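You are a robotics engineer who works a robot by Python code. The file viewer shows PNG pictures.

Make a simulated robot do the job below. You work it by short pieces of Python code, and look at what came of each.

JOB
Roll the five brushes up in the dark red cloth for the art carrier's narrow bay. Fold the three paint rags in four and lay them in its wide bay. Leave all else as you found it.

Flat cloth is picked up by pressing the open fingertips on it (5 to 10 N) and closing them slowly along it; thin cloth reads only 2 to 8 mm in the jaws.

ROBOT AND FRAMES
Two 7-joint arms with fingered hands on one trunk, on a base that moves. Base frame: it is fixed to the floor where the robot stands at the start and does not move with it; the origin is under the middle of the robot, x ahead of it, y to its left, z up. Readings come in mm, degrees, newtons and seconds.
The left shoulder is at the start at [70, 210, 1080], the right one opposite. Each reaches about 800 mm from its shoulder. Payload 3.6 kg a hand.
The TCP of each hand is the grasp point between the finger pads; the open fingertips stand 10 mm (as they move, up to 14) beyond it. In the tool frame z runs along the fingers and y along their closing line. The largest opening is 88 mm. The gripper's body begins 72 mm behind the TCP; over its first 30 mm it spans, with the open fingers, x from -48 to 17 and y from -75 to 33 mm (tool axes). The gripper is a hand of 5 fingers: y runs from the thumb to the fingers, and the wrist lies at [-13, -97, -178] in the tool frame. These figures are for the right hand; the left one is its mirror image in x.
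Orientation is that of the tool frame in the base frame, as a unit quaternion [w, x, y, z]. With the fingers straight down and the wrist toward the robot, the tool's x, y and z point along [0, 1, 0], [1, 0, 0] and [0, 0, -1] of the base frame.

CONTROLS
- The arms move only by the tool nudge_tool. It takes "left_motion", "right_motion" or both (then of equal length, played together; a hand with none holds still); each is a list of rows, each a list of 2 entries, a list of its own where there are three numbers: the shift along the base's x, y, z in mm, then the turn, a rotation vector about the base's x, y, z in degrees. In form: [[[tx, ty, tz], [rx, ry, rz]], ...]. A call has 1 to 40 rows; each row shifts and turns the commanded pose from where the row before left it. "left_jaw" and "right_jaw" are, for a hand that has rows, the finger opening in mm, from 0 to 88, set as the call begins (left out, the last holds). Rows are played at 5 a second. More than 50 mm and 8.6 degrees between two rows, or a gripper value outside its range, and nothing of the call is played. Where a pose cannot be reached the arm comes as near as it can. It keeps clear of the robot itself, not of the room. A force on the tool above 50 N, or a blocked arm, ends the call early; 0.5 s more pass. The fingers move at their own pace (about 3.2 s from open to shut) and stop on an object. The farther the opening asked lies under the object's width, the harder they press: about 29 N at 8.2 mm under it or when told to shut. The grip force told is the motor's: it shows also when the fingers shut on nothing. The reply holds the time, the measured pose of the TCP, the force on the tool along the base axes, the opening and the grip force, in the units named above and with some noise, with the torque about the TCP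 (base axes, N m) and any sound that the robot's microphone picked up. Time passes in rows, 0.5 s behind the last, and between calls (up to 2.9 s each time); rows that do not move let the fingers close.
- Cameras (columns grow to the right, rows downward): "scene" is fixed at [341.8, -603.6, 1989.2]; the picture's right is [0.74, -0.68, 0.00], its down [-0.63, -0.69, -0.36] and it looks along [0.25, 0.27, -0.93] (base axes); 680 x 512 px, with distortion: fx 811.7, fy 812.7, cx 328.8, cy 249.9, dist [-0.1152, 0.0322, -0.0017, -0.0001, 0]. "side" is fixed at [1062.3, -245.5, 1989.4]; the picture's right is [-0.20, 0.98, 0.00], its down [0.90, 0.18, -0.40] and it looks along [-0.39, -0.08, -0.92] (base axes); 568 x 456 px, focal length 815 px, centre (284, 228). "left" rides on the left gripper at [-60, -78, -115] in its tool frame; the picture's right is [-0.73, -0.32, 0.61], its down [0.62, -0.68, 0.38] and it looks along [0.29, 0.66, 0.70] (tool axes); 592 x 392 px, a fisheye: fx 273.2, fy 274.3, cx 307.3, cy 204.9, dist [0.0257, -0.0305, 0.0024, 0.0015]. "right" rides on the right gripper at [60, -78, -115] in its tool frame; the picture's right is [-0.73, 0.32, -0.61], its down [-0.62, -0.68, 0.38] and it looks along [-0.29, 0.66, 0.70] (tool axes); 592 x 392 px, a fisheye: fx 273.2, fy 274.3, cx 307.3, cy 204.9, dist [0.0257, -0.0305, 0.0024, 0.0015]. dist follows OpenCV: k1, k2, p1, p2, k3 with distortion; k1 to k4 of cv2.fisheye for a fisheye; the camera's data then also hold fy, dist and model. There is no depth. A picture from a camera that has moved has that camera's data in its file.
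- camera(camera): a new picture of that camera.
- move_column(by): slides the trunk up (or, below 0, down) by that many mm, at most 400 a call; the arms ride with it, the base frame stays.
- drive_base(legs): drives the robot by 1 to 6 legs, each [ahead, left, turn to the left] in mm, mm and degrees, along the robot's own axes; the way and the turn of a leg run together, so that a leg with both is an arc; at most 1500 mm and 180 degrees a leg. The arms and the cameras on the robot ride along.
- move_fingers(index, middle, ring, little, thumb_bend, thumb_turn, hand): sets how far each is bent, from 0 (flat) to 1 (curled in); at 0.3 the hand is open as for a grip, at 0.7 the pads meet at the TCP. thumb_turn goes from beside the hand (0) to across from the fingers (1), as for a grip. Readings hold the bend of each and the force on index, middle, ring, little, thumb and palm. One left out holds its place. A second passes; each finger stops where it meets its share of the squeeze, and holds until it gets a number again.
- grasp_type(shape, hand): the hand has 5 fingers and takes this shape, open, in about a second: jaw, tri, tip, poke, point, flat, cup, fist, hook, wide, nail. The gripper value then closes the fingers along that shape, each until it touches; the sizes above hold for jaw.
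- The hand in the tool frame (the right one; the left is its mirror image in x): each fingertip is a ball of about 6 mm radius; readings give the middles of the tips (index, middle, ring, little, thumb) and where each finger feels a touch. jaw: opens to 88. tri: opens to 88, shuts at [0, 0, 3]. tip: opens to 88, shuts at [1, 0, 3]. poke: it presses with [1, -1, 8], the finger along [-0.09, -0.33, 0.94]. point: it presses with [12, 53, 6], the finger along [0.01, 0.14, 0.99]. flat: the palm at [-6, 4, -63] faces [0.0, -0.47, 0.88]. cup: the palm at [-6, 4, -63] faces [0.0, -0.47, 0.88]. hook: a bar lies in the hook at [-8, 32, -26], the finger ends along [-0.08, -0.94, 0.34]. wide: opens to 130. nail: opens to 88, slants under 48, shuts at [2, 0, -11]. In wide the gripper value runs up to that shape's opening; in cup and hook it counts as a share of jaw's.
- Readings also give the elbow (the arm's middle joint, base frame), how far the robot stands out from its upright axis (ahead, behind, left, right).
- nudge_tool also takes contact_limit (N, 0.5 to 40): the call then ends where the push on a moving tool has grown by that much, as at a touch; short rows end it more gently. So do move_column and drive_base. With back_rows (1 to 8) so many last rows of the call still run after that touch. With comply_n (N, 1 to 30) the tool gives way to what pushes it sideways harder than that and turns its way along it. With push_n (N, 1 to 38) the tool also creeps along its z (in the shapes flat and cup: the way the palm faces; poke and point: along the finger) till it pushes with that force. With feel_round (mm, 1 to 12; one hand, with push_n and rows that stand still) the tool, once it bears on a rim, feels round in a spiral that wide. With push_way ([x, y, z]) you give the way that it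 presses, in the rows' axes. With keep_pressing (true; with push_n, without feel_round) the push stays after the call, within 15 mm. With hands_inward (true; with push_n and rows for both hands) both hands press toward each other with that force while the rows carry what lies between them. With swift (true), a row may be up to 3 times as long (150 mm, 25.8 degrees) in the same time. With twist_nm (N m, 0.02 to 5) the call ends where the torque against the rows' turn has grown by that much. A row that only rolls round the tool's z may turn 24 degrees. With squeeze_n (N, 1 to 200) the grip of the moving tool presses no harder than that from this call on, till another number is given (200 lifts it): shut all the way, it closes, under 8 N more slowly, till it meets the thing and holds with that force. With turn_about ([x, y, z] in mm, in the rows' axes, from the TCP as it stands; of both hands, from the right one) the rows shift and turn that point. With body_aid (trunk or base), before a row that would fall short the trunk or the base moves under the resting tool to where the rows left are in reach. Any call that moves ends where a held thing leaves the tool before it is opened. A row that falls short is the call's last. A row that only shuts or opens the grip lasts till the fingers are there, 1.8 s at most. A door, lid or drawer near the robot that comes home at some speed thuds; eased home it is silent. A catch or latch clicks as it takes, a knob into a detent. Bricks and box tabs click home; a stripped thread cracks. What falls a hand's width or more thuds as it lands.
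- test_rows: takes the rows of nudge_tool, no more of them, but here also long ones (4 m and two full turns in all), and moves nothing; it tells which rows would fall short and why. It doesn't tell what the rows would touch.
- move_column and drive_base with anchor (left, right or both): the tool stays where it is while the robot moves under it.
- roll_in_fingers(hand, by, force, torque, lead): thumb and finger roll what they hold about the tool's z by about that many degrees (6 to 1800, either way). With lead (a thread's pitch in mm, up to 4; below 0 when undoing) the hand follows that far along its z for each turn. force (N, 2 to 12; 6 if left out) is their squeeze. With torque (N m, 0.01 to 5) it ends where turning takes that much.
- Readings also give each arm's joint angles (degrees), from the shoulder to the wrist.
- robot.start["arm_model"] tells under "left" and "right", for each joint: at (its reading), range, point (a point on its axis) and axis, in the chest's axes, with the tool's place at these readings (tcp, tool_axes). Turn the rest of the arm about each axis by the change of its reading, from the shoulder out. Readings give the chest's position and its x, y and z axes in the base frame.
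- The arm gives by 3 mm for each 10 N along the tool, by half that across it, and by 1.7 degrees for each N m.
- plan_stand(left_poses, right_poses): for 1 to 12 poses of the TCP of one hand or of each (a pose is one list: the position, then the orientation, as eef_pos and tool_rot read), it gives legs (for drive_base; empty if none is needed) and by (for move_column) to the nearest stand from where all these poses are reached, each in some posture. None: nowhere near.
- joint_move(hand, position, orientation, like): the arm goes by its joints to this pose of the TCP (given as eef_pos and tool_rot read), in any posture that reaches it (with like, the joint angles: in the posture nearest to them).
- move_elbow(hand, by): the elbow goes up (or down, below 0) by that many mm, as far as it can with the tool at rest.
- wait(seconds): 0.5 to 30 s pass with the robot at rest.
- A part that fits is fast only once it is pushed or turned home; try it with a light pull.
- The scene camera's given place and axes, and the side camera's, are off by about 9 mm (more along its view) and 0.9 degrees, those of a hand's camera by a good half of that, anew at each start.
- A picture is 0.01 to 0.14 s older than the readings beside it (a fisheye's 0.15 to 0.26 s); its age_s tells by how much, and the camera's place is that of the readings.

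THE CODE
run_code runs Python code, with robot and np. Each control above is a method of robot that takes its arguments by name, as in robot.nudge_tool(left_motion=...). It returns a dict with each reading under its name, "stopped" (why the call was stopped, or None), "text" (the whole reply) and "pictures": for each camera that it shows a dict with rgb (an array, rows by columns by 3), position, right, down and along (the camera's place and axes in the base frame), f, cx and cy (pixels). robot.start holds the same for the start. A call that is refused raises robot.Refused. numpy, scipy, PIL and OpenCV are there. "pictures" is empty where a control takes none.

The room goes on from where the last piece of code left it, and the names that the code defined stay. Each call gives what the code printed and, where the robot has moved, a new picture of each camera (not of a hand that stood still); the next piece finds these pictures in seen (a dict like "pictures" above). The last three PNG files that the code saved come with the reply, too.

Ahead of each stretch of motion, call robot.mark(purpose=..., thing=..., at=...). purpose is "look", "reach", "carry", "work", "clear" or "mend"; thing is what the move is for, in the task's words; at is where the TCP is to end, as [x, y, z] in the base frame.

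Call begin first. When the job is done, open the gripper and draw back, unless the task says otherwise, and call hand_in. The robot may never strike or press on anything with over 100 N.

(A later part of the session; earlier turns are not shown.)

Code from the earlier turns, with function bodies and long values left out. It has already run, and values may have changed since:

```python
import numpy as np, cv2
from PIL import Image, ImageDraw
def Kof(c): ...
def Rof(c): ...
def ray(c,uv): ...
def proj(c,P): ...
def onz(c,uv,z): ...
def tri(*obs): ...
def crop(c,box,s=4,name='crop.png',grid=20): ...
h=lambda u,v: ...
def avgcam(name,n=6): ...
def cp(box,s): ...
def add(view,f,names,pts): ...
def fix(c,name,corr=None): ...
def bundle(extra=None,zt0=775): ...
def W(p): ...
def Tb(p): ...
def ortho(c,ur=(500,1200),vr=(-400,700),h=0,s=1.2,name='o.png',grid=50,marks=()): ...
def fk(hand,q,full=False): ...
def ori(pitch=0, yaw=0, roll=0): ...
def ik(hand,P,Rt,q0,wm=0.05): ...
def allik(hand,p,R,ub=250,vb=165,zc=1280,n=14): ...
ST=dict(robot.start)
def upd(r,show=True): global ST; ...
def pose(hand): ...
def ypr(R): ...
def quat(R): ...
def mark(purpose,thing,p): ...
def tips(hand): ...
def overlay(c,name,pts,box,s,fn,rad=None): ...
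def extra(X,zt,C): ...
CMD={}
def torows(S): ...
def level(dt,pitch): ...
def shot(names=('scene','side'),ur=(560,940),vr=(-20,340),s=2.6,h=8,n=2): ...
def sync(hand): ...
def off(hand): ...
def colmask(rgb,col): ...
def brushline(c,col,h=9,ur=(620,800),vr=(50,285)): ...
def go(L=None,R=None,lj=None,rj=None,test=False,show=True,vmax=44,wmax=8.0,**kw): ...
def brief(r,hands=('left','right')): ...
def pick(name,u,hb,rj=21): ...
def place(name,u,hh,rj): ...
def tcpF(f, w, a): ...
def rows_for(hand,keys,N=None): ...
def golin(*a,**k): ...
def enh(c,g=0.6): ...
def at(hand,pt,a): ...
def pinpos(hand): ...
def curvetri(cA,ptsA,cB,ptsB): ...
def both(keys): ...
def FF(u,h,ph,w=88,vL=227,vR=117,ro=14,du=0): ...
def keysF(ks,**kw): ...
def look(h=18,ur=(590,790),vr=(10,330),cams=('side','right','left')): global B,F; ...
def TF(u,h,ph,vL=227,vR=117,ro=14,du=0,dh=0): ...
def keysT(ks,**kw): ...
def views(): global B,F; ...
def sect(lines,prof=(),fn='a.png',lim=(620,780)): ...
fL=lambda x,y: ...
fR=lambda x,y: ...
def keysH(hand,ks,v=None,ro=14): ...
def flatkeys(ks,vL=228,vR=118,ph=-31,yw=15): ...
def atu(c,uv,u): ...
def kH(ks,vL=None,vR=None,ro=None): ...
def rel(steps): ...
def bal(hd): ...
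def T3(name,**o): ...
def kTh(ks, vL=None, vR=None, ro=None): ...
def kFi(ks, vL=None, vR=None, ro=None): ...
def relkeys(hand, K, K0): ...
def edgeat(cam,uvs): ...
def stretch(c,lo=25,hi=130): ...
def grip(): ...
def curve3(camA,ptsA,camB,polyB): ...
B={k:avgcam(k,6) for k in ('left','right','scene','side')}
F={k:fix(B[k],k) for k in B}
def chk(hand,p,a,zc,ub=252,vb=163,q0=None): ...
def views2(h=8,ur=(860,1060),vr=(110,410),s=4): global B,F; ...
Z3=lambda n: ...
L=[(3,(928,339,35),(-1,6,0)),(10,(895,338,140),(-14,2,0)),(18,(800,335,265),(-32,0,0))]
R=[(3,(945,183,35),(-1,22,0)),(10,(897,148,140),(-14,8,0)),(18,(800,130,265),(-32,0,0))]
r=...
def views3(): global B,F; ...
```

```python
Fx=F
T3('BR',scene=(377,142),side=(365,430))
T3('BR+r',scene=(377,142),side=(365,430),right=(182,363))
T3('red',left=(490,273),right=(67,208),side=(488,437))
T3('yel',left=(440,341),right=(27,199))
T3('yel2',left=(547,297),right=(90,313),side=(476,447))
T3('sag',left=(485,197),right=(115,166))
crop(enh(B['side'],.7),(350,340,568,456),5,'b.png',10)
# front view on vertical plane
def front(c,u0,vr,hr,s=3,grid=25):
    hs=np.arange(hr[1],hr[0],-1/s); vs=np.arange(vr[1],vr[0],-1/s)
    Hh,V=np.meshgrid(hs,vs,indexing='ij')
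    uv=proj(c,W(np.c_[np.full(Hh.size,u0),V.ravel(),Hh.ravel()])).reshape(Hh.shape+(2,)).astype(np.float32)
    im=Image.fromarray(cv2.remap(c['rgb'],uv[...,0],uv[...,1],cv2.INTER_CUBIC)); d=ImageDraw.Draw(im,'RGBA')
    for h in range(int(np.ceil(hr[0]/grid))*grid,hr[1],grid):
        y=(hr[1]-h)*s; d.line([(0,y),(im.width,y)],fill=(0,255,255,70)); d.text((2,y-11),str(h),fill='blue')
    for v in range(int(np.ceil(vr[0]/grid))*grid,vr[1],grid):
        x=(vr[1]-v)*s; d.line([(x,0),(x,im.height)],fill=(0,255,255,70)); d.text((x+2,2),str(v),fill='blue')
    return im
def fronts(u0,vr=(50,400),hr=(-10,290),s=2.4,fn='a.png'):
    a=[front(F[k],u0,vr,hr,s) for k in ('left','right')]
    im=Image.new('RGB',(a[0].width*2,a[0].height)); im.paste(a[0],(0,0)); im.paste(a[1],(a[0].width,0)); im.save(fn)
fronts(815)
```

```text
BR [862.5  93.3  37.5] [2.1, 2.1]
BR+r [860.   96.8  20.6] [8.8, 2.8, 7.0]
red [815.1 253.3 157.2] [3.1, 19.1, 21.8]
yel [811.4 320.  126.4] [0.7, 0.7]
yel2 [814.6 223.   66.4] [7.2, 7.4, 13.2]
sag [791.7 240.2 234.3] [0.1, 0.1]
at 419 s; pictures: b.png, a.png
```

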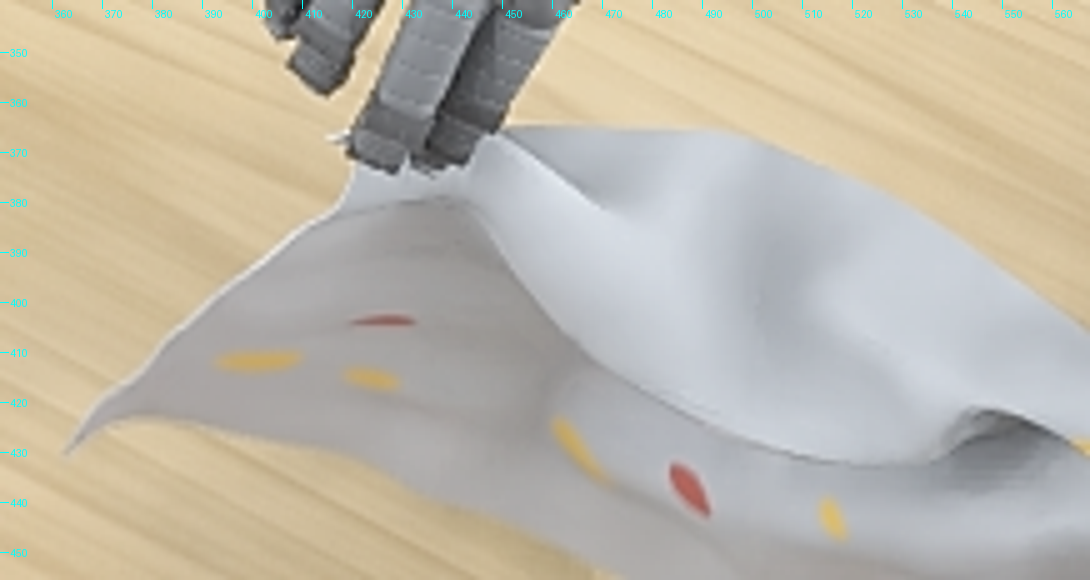

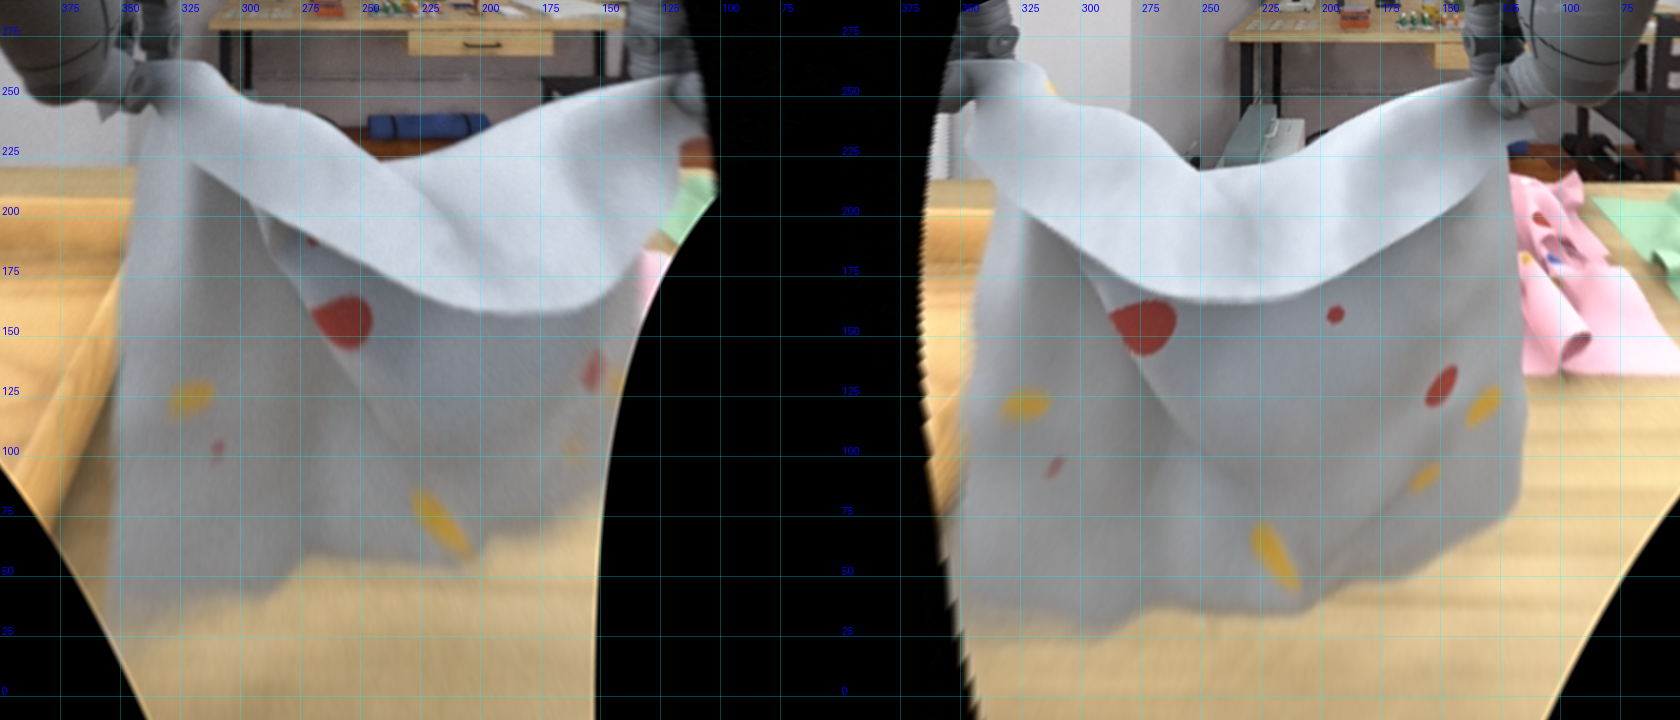

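```python
VL,VR=340,98
L=[(7,(745,VL,258),(-42,0,0))]; R=[(7,(745,VR,258),(-42,0,0))]
r=go(L=L,R=R,test=True)
if 'every row' in r['text']:
    mark('work','grey paint rag',(745,VL,258))
    r=go(L=L,R=R); grip(); print([ (hd,Tb(ST[hd+'_elbow']).round()) for hd in ('left','right')])
    views3(); fronts(765,fn='b.png')
```

```text
7 left hand would fall short: row 7 (row 7: joint 4, 6 at its end (1 is at the shoulder); short by 3.0 mm and 0.0 degrees; the last pose is in reach with the trunk moved by -50.0 mm; with body_aid the robot looks for a place from which the rows are in reach)
left fingertips at the last pose, as now bent (base frame): [[817.0, 97.0, 1054.0], [820.0, 107.0, 1056.0], [819.0, 126.0, 1053.0], [817.0, 140.0, 1062.0], [810.0, 103.0, 1049.0]]
right fingertips at the last pose, as now bent (base frame): [[747.0, -125.0, 1054.0], [745.0, -137.0, 1055.0], [733.0, -150.0, 1052.0], [725.0, -161.0, 1062.0], [738.0, -126.0, 1047.0]]
at 421 s; pictures: scene, side
```

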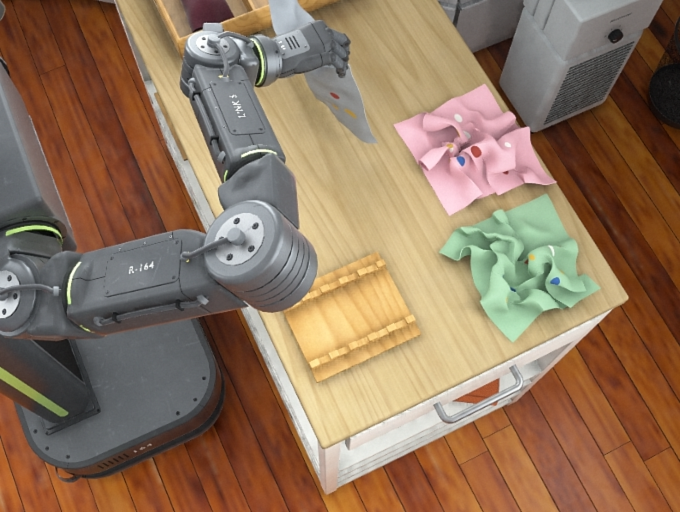

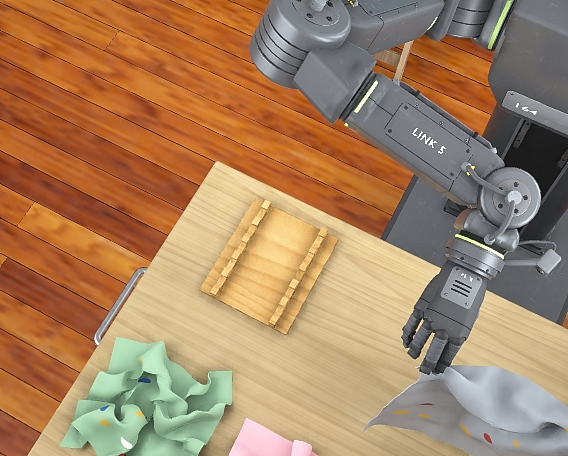

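```python
L=[(7,(756,VL,258),(-36,0,0))]; R=[(7,(756,VR,258),(-36,0,0))]
r=go(L=L,R=R,test=True)
if 'every row' in r['text']:
    mark('work','grey paint rag',(756,VL,258))
    r=go(L=L,R=R); grip(); print([ (hd,Tb(ST[hd+'_elbow']).round()) for hd in ('left','right')])
    views3(); fronts(775,fn='b.png')
```

```text
7 every row is in reach
left fingertips at the last pose, as now bent (base frame): [[827.0, 93.0, 1054.0], [831.0, 104.0, 1055.0], [829.0, 123.0, 1054.0], [828.0, 136.0, 1062.0], [820.0, 100.0, 1050.0]]
right fingertips at the last pose, as now bent (base frame): [[758.0, -128.0, 1053.0], [756.0, -140.0, 1055.0], [743.0, -153.0, 1052.0], [736.0, -164.0, 1062.0], [747.0, -129.0, 1048.0]]
t 422.4 stopped None
 L p [755.7 341.2 258.1] pyr [-36.1  -0.1   0.2] F [ 1.7 -0.2  0.7] w 0.0 g 29.1 ff [0.0, 0.1, 0.0, 0.0, 0.0, 0.1] q [96, 62, -84, 141, 28, -81, 82] touch None
 R p [755.2  98.5 256.8] pyr [-35.5  -0.2   0.2] F [-0.3  0.3  0. ] w 0.5 g 28.8 ff [0.0, 0.0, 0.0, 0.0, 0.0, 0.0] q [133, 29, -121, 134, 39, -80, 117] touch None
left 11.2 [[-6.1, 5.1, 4.5], [4.8, 6.0, 2.9], [22.6, -1.3, 0.3], [-1.9, -4.9, 1.8]]
right 11.7 [[4.0, 5.9, 2.9], [-6.9, 8.2, 3.4], [-23.0, -1.2, -0.1], [1.3, -5.4, 1.2]]
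[('left', array([488., 632., 317.])), ('right', array([ 535., -176.,  474.]))]
at 423 s; pictures: scene, right, left, side, c.png, a.png, b.png
```

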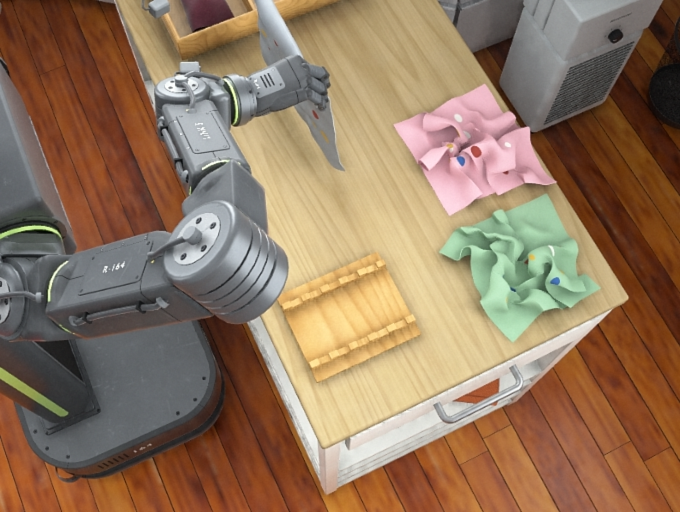

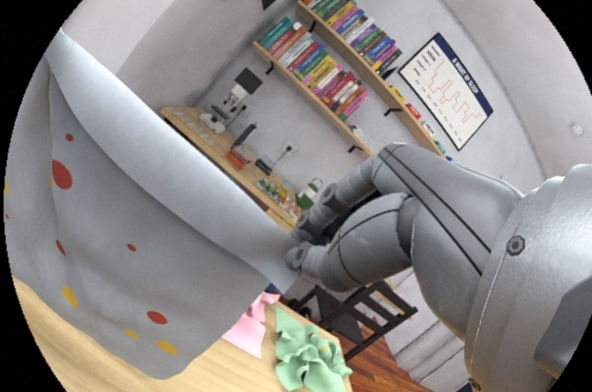

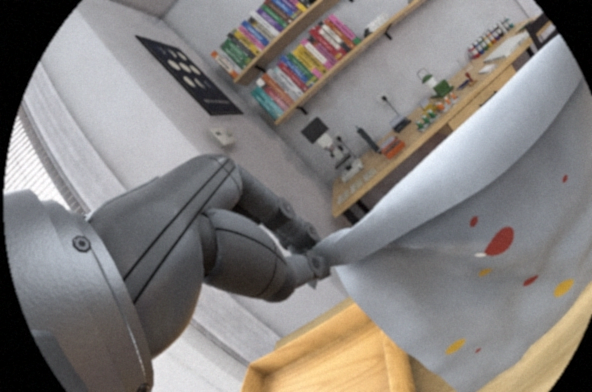

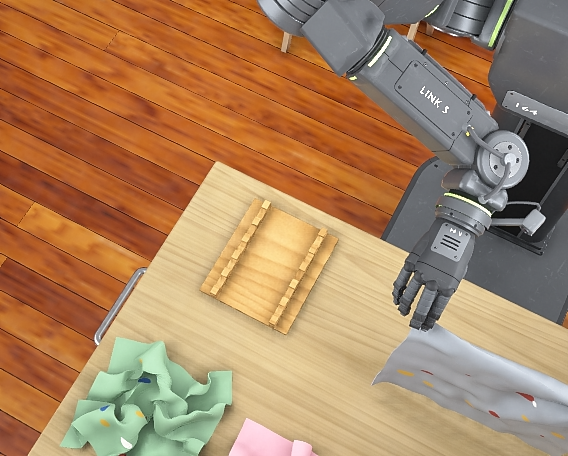

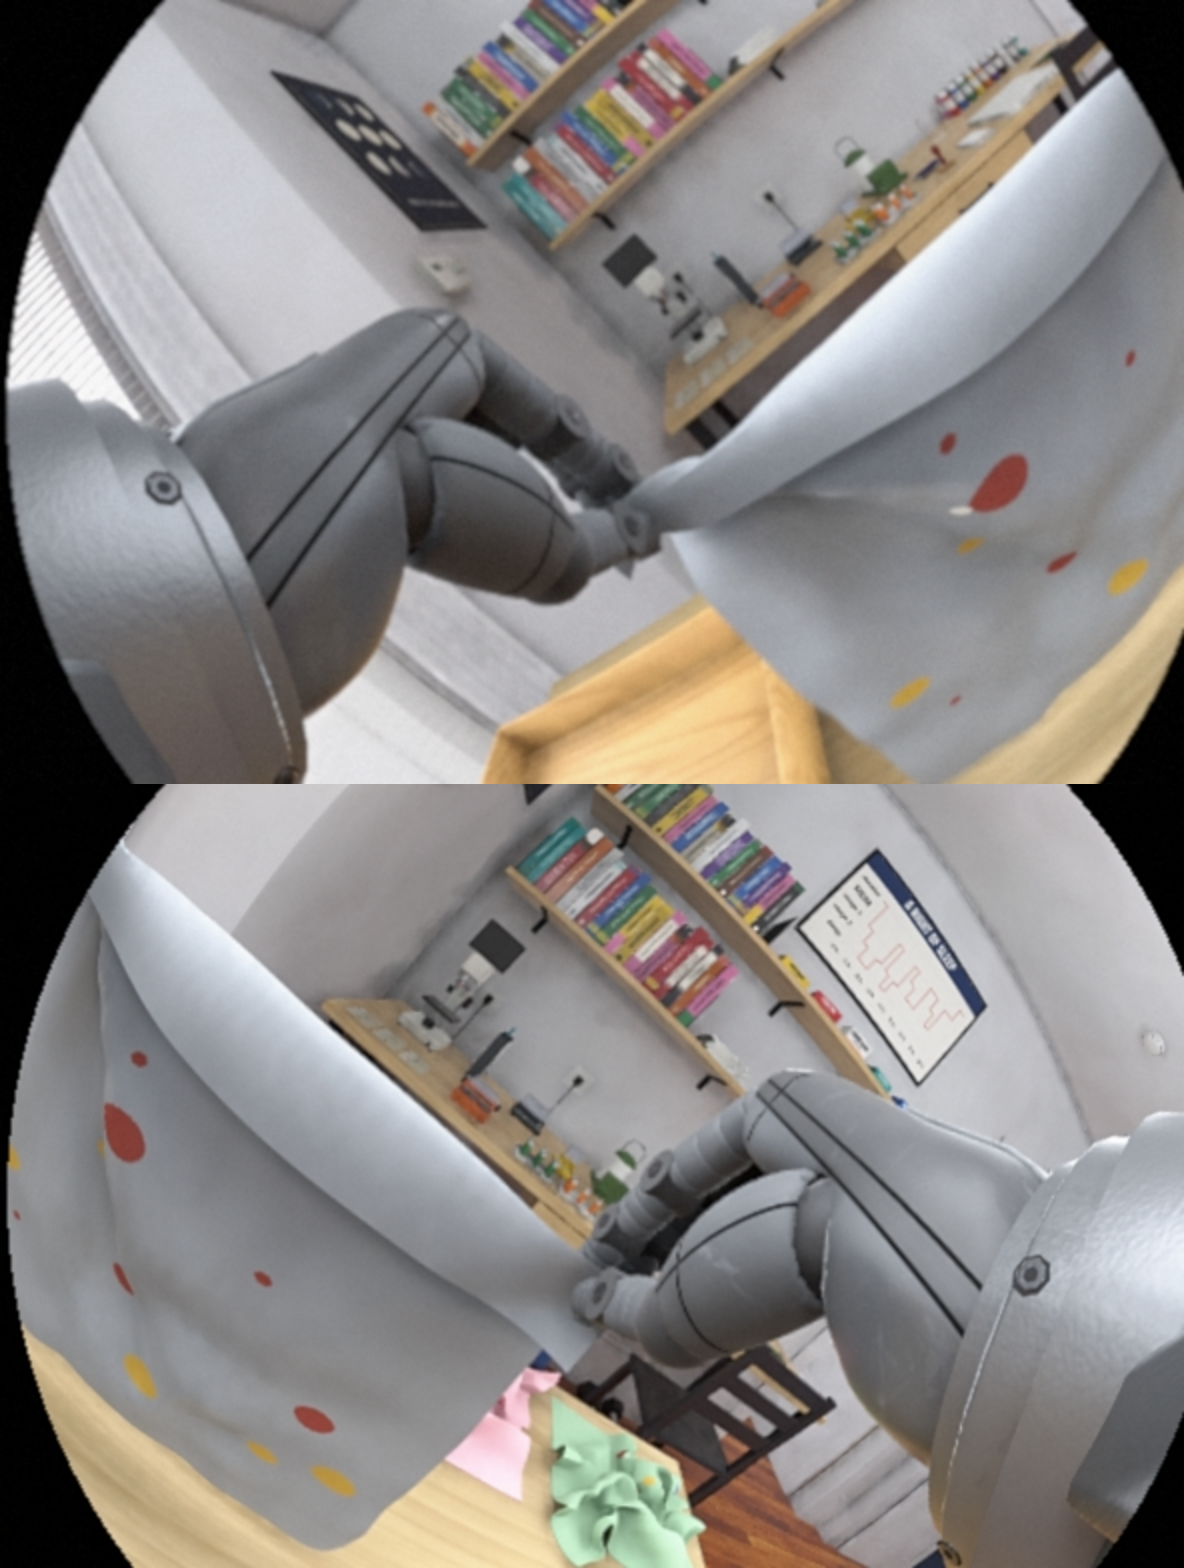

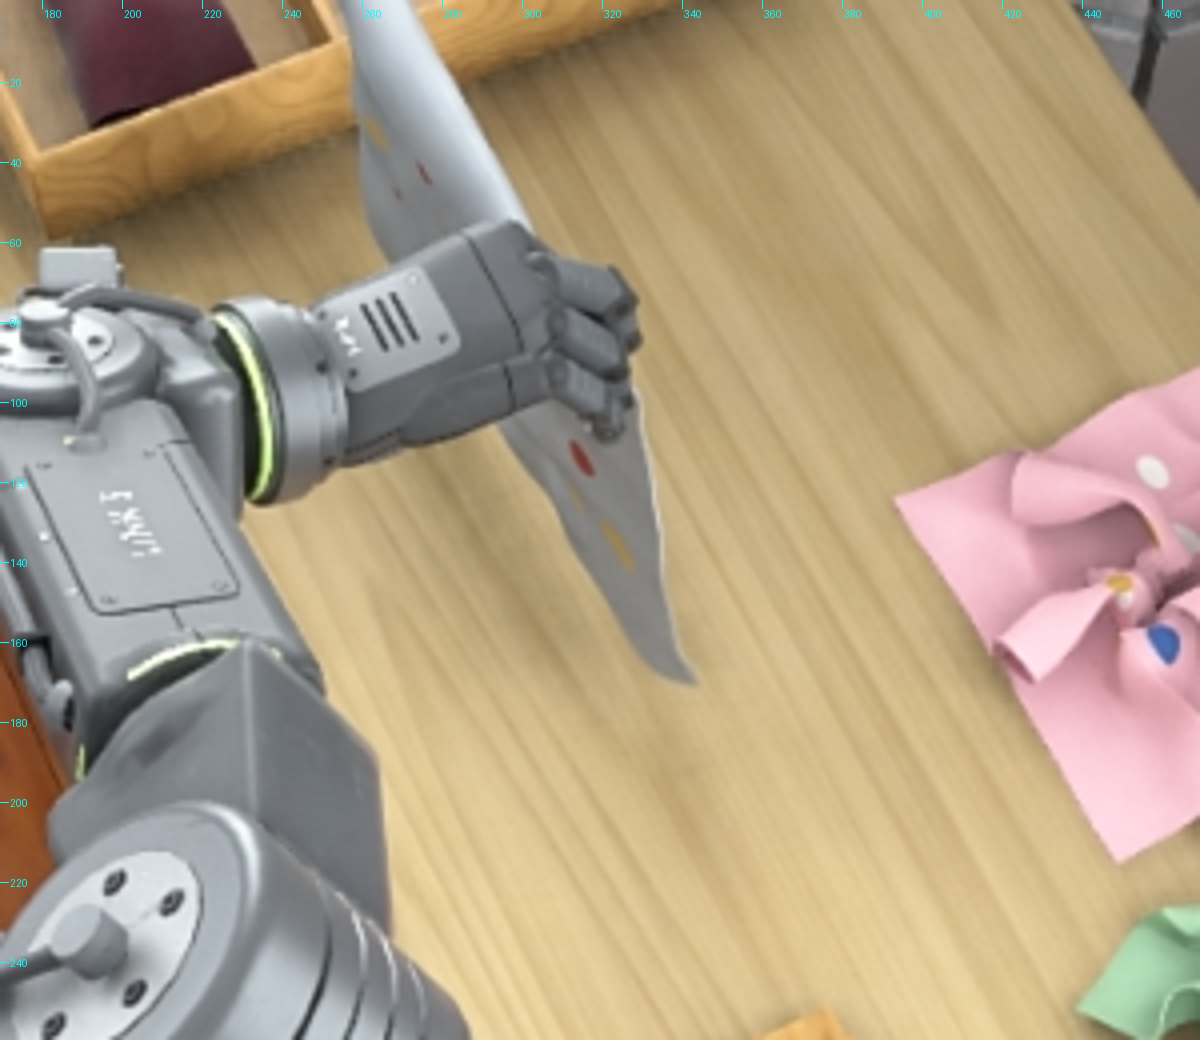

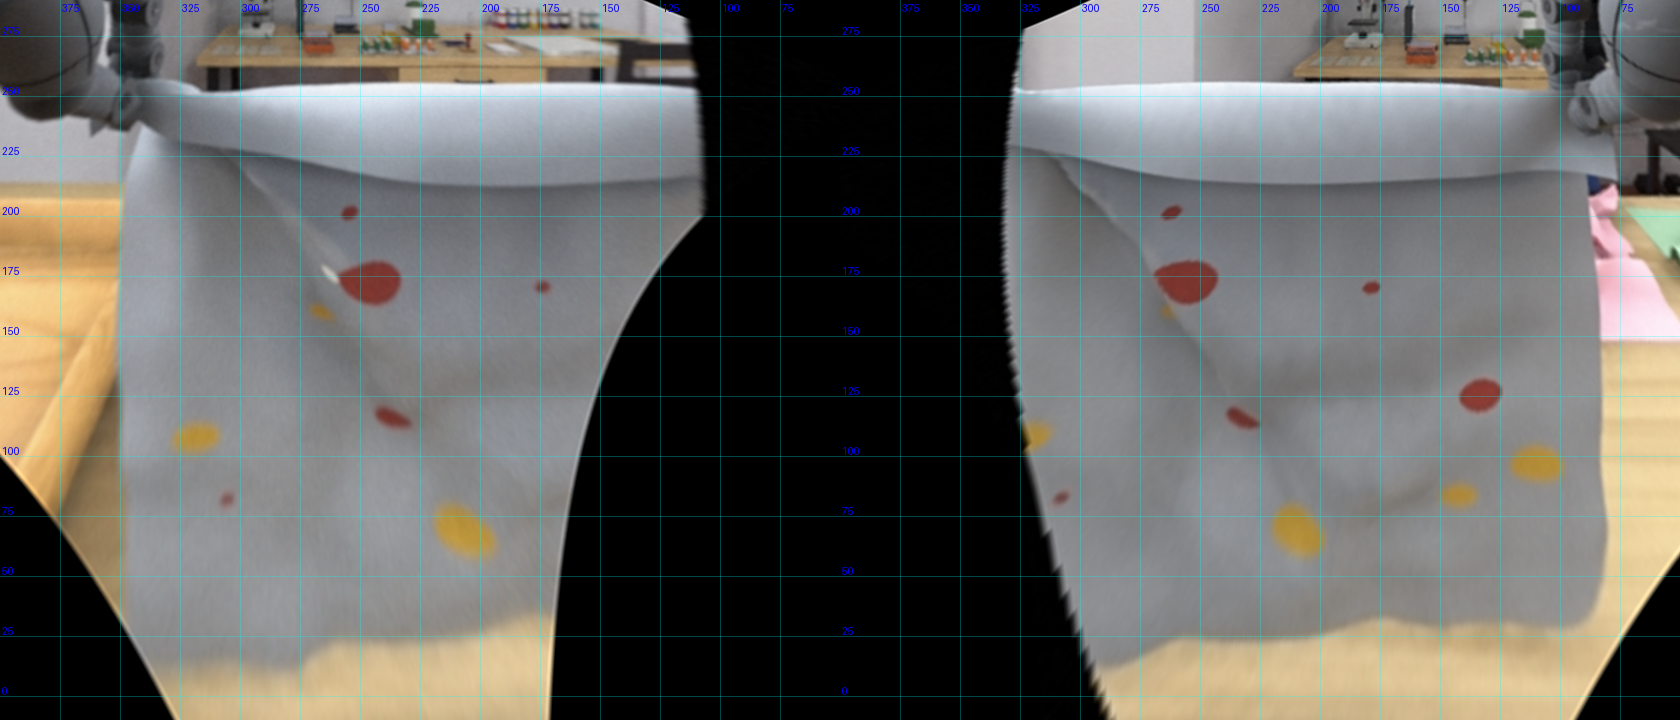

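```python
L=[(2,(790,VL,244),(-33,0,0)),(5,(850,VL,190),(-22,0,0))]; R=[(2,(790,VR,230),(-33,0,0)),(5,(850,VR,176),(-22,0,0))]
r=go(L=L,R=R,test=True)
if 'every row' in r['text']:
    mark('work','grey paint rag',(850,VL,190))
    r=go(L=L,R=R); grip()
def views4(ur=(720,940),vr=(40,400),h=4,s=3):
    global B,F
    B={k:avgcam(k,3) for k in ('left','right','scene','side')}; F={k:fix(B[k],k) for k in B}
    im=Image.new('RGB',(1184,1568)); 
    for i,k in enumerate(('left','right')): im.paste(Image.fromarray(enh(B[k],.9)['rgb']).resize((1184,784),Image.BICUBIC),(0,784*i))
    im.save('c.png')
    for ks,fn in ((('left','right'),'b.png'),(('scene','side'),'a.png')):
        a=[ortho(F[k],ur,vr,h,s,None,25) for k in ks]
        im=Image.new('RGB',(a[0].width,a[0].height*2)); im.paste(a[0],(0,0)); im.paste(a[1],(0,a[0].height)); im.save(fn)
views4()
```

```text
5 every row is in reach
left fingertips at the last pose, as now bent (base frame): [[917.0, 66.0, 984.0], [921.0, 76.0, 986.0], [919.0, 95.0, 986.0], [920.0, 108.0, 995.0], [909.0, 72.0, 982.0]]
right fingertips at the last pose, as now bent (base frame): [[847.0, -156.0, 970.0], [846.0, -168.0, 971.0], [833.0, -181.0, 971.0], [828.0, -193.0, 981.0], [837.0, -157.0, 968.0]]
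t 424.8 stopped None
 L p [849.6 340.9 190. ] pyr [-21.9   0.1  -0.2] F [ 0.2 -0.2  0.4] w 0.0 g 29.1 ff [0.0, 0.0, 0.1, 0.1, 0.1, 0.0] q [92, 52, -88, 115, 38, -68, 73] touch None
 R p [849.2  98.3 175.6] pyr [-21.8  -0.2  -0.3] F [-0.6  0.5 -0.4] w 0.5 g 29.1 ff [0.1, 0.0, 0.1, 0.1, 0.0, 0.0] q [122, 24, -127, 110, 44, -60, 107] touch None
left 11.8 [[-6.5, 5.8, 3.7], [4.8, 6.0, 2.9], [22.6, -1.3, 0.3], [-1.9, -4.9, 1.8]]
right 11.7 [[4.0, 5.9, 2.9], [-6.9, 8.2, 3.4], [-23.0, -1.2, -0.1], [1.3, -5.4, 1.2]]
at 425 s; pictures: scene, right, left, side, c.png, b.png, a.png
```

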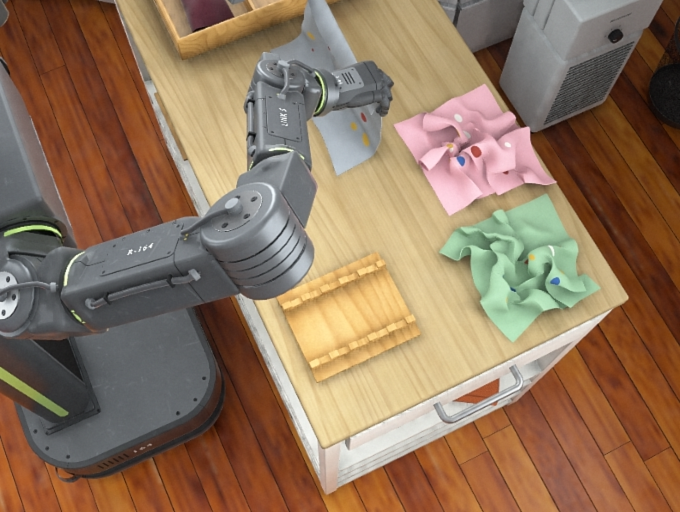

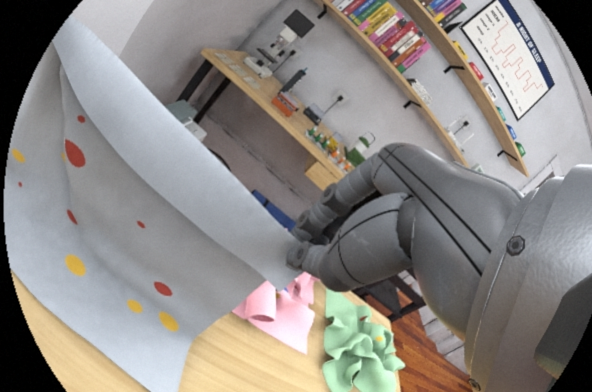

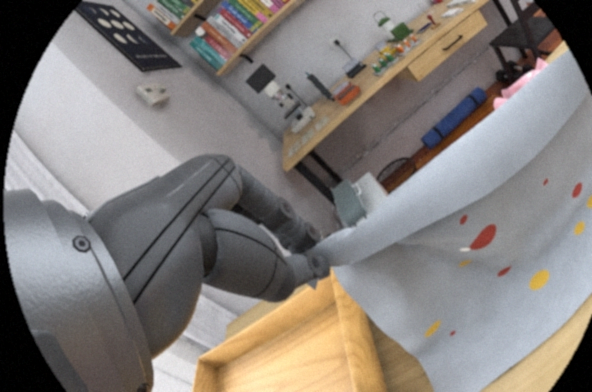

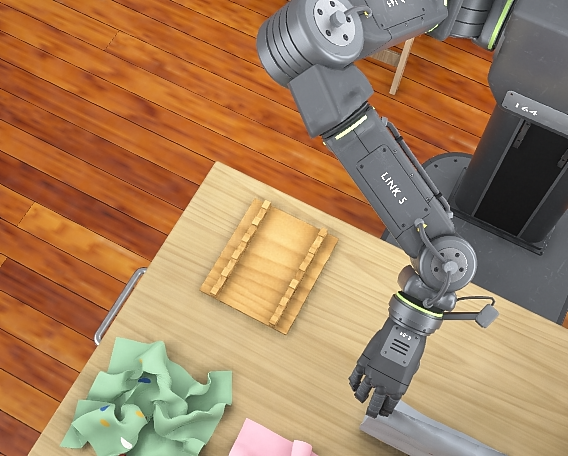

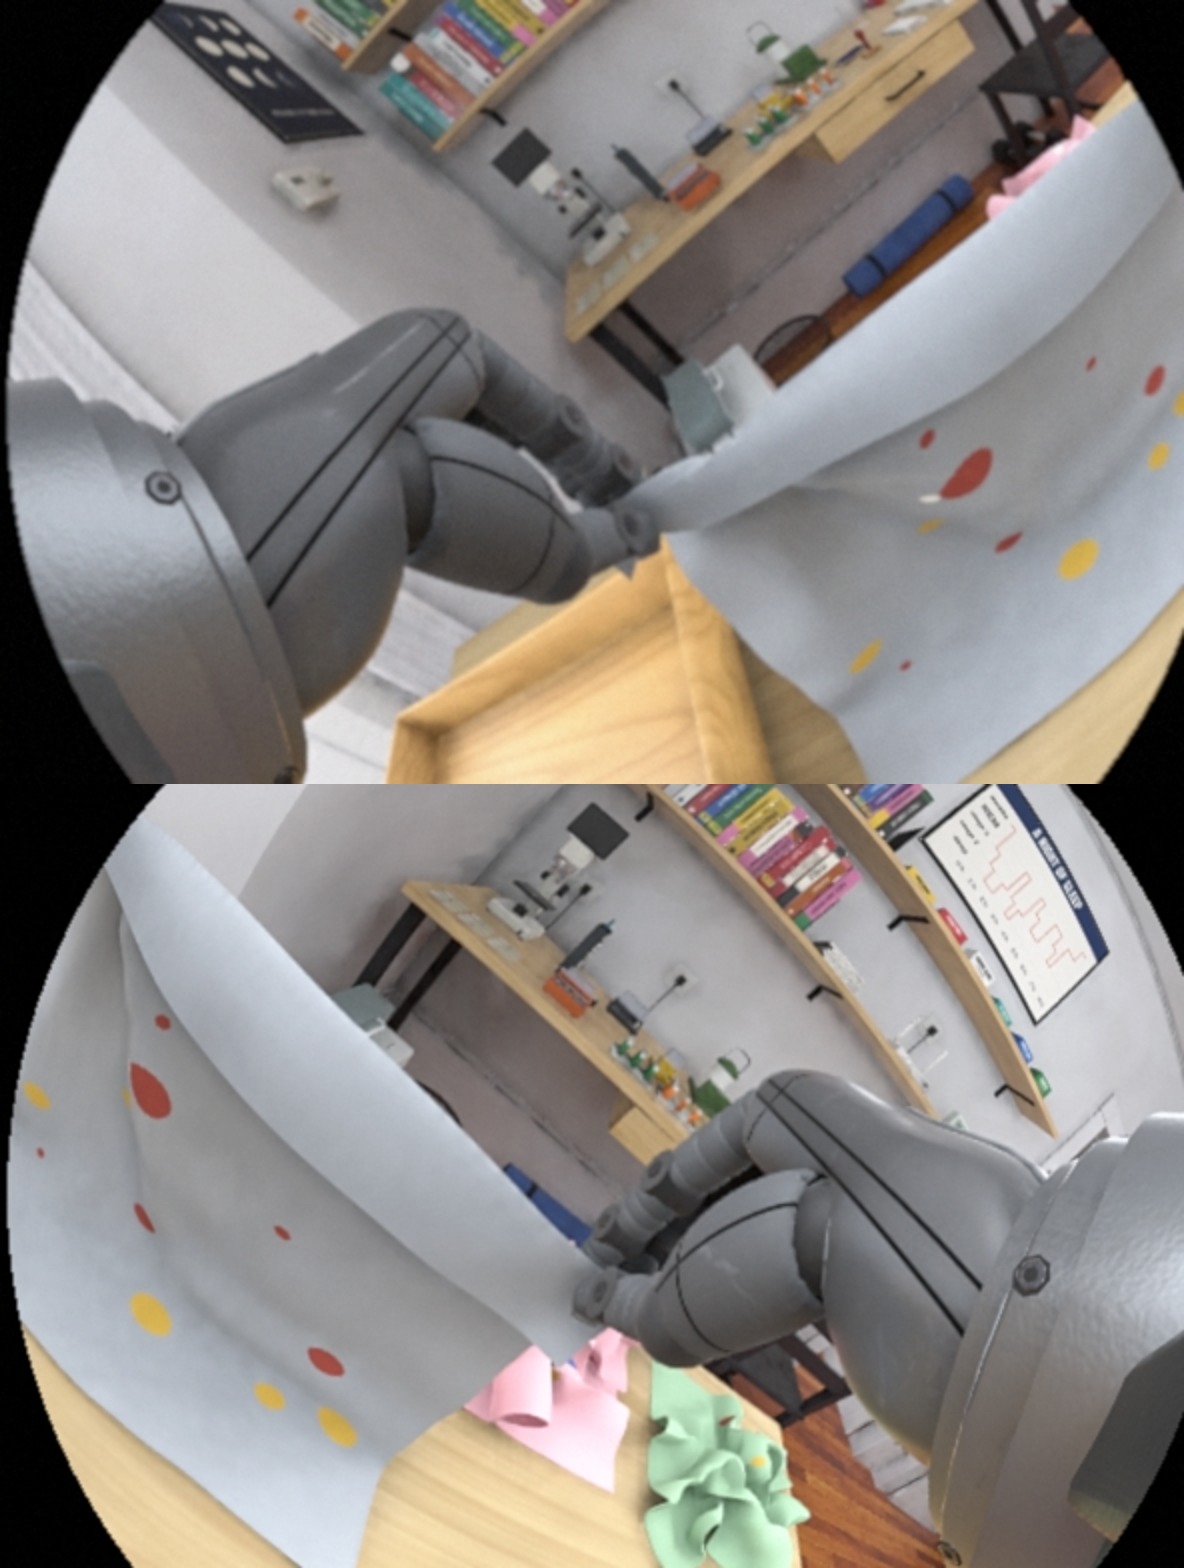

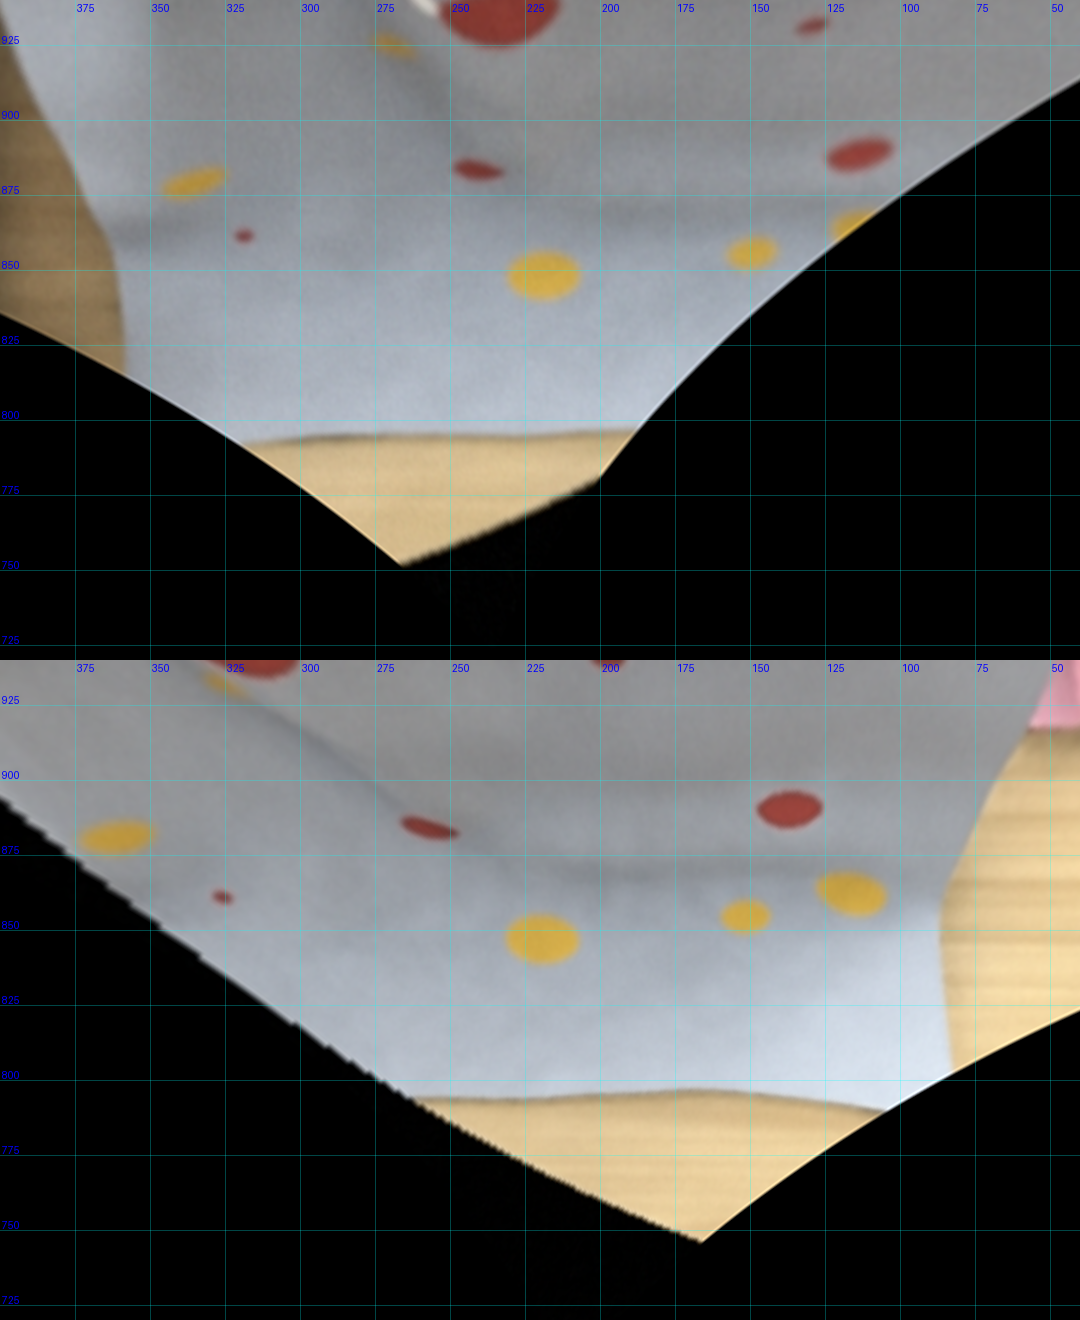

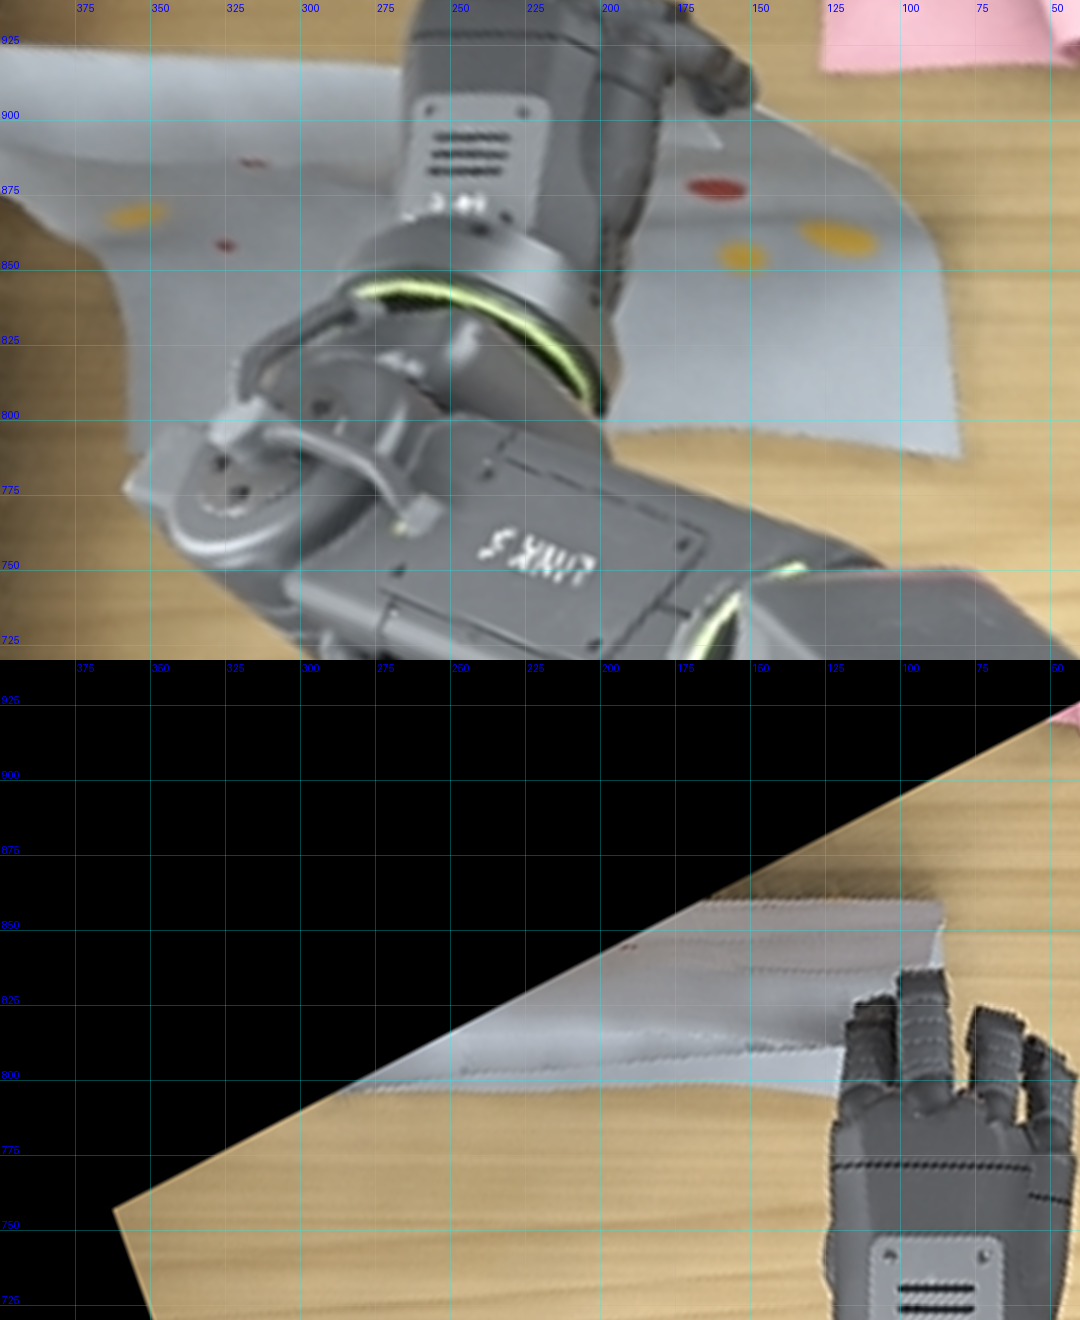

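```python
L=[(3,(882,VL,145),(-17,0,0)),(6,(888,VL,105),(-14,0,0)),(9,(862,VL,62),(-11,0,0)),(12,(830,VL,34),(-8,0,0))]
R=[(3,(884,VR,131),(-17,0,0)),(6,(893,VR,94),(-14,0,0)),(9,(872,VR,57),(-11,0,0)),(12,(843,VR,34),(-8,0,0))]
r=go(L=L,R=R,test=True)
if 'every row' in r['text']:
    mark('work','grey paint rag',(830,VL,34))
    r=go(L=L,R=R); grip()
    views4((750,970),h=6)
```

```text
12 every row is in reach
left fingertips at the last pose, as now bent (base frame): [[898.0, 73.0, 827.0], [901.0, 82.0, 828.0], [900.0, 102.0, 830.0], [903.0, 113.0, 840.0], [889.0, 79.0, 827.0]]
right fingertips at the last pose, as now bent (base frame): [[840.0, -154.0, 826.0], [838.0, -166.0, 827.0], [826.0, -179.0, 828.0], [823.0, -191.0, 839.0], [829.0, -155.0, 827.0]]
t 428.9 stopped None
 L p [829.4 341.6  34.8] pyr [-7.9 -0.1 -0.1] F [ 0.  -0.7  0.9] w 0.0 g 29.3 ff [0.0, 0.0, 0.0, 0.0, 0.0, 0.1] q [79, 49, -94, 108, 35, -62, 75] touch None
 R p [842.4  98.3  32.7] pyr [-7.7 -0.1  0. ] F [ 0.4  0.2 -0.1] w 0.0 g 28.8 ff [0.0, 0.1, 0.0, 0.0, 0.0, 0.1] q [102, 23, -123, 99, 44, -57, 100] touch None
left 11.8 [[-6.5, 5.8, 3.7], [4.4, 6.7, 2.4], [22.6, -1.3, 0.3], [-1.9, -4.9, 1.8]]
right 11.3 [[6.1, 4.6, 3.2], [-6.9, 8.2, 3.4], [-23.0, -1.2, -0.1], [1.3, -5.4, 1.2]]
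at 429 s; pictures: scene, right, left, side, c.png, b.png, a.png
```

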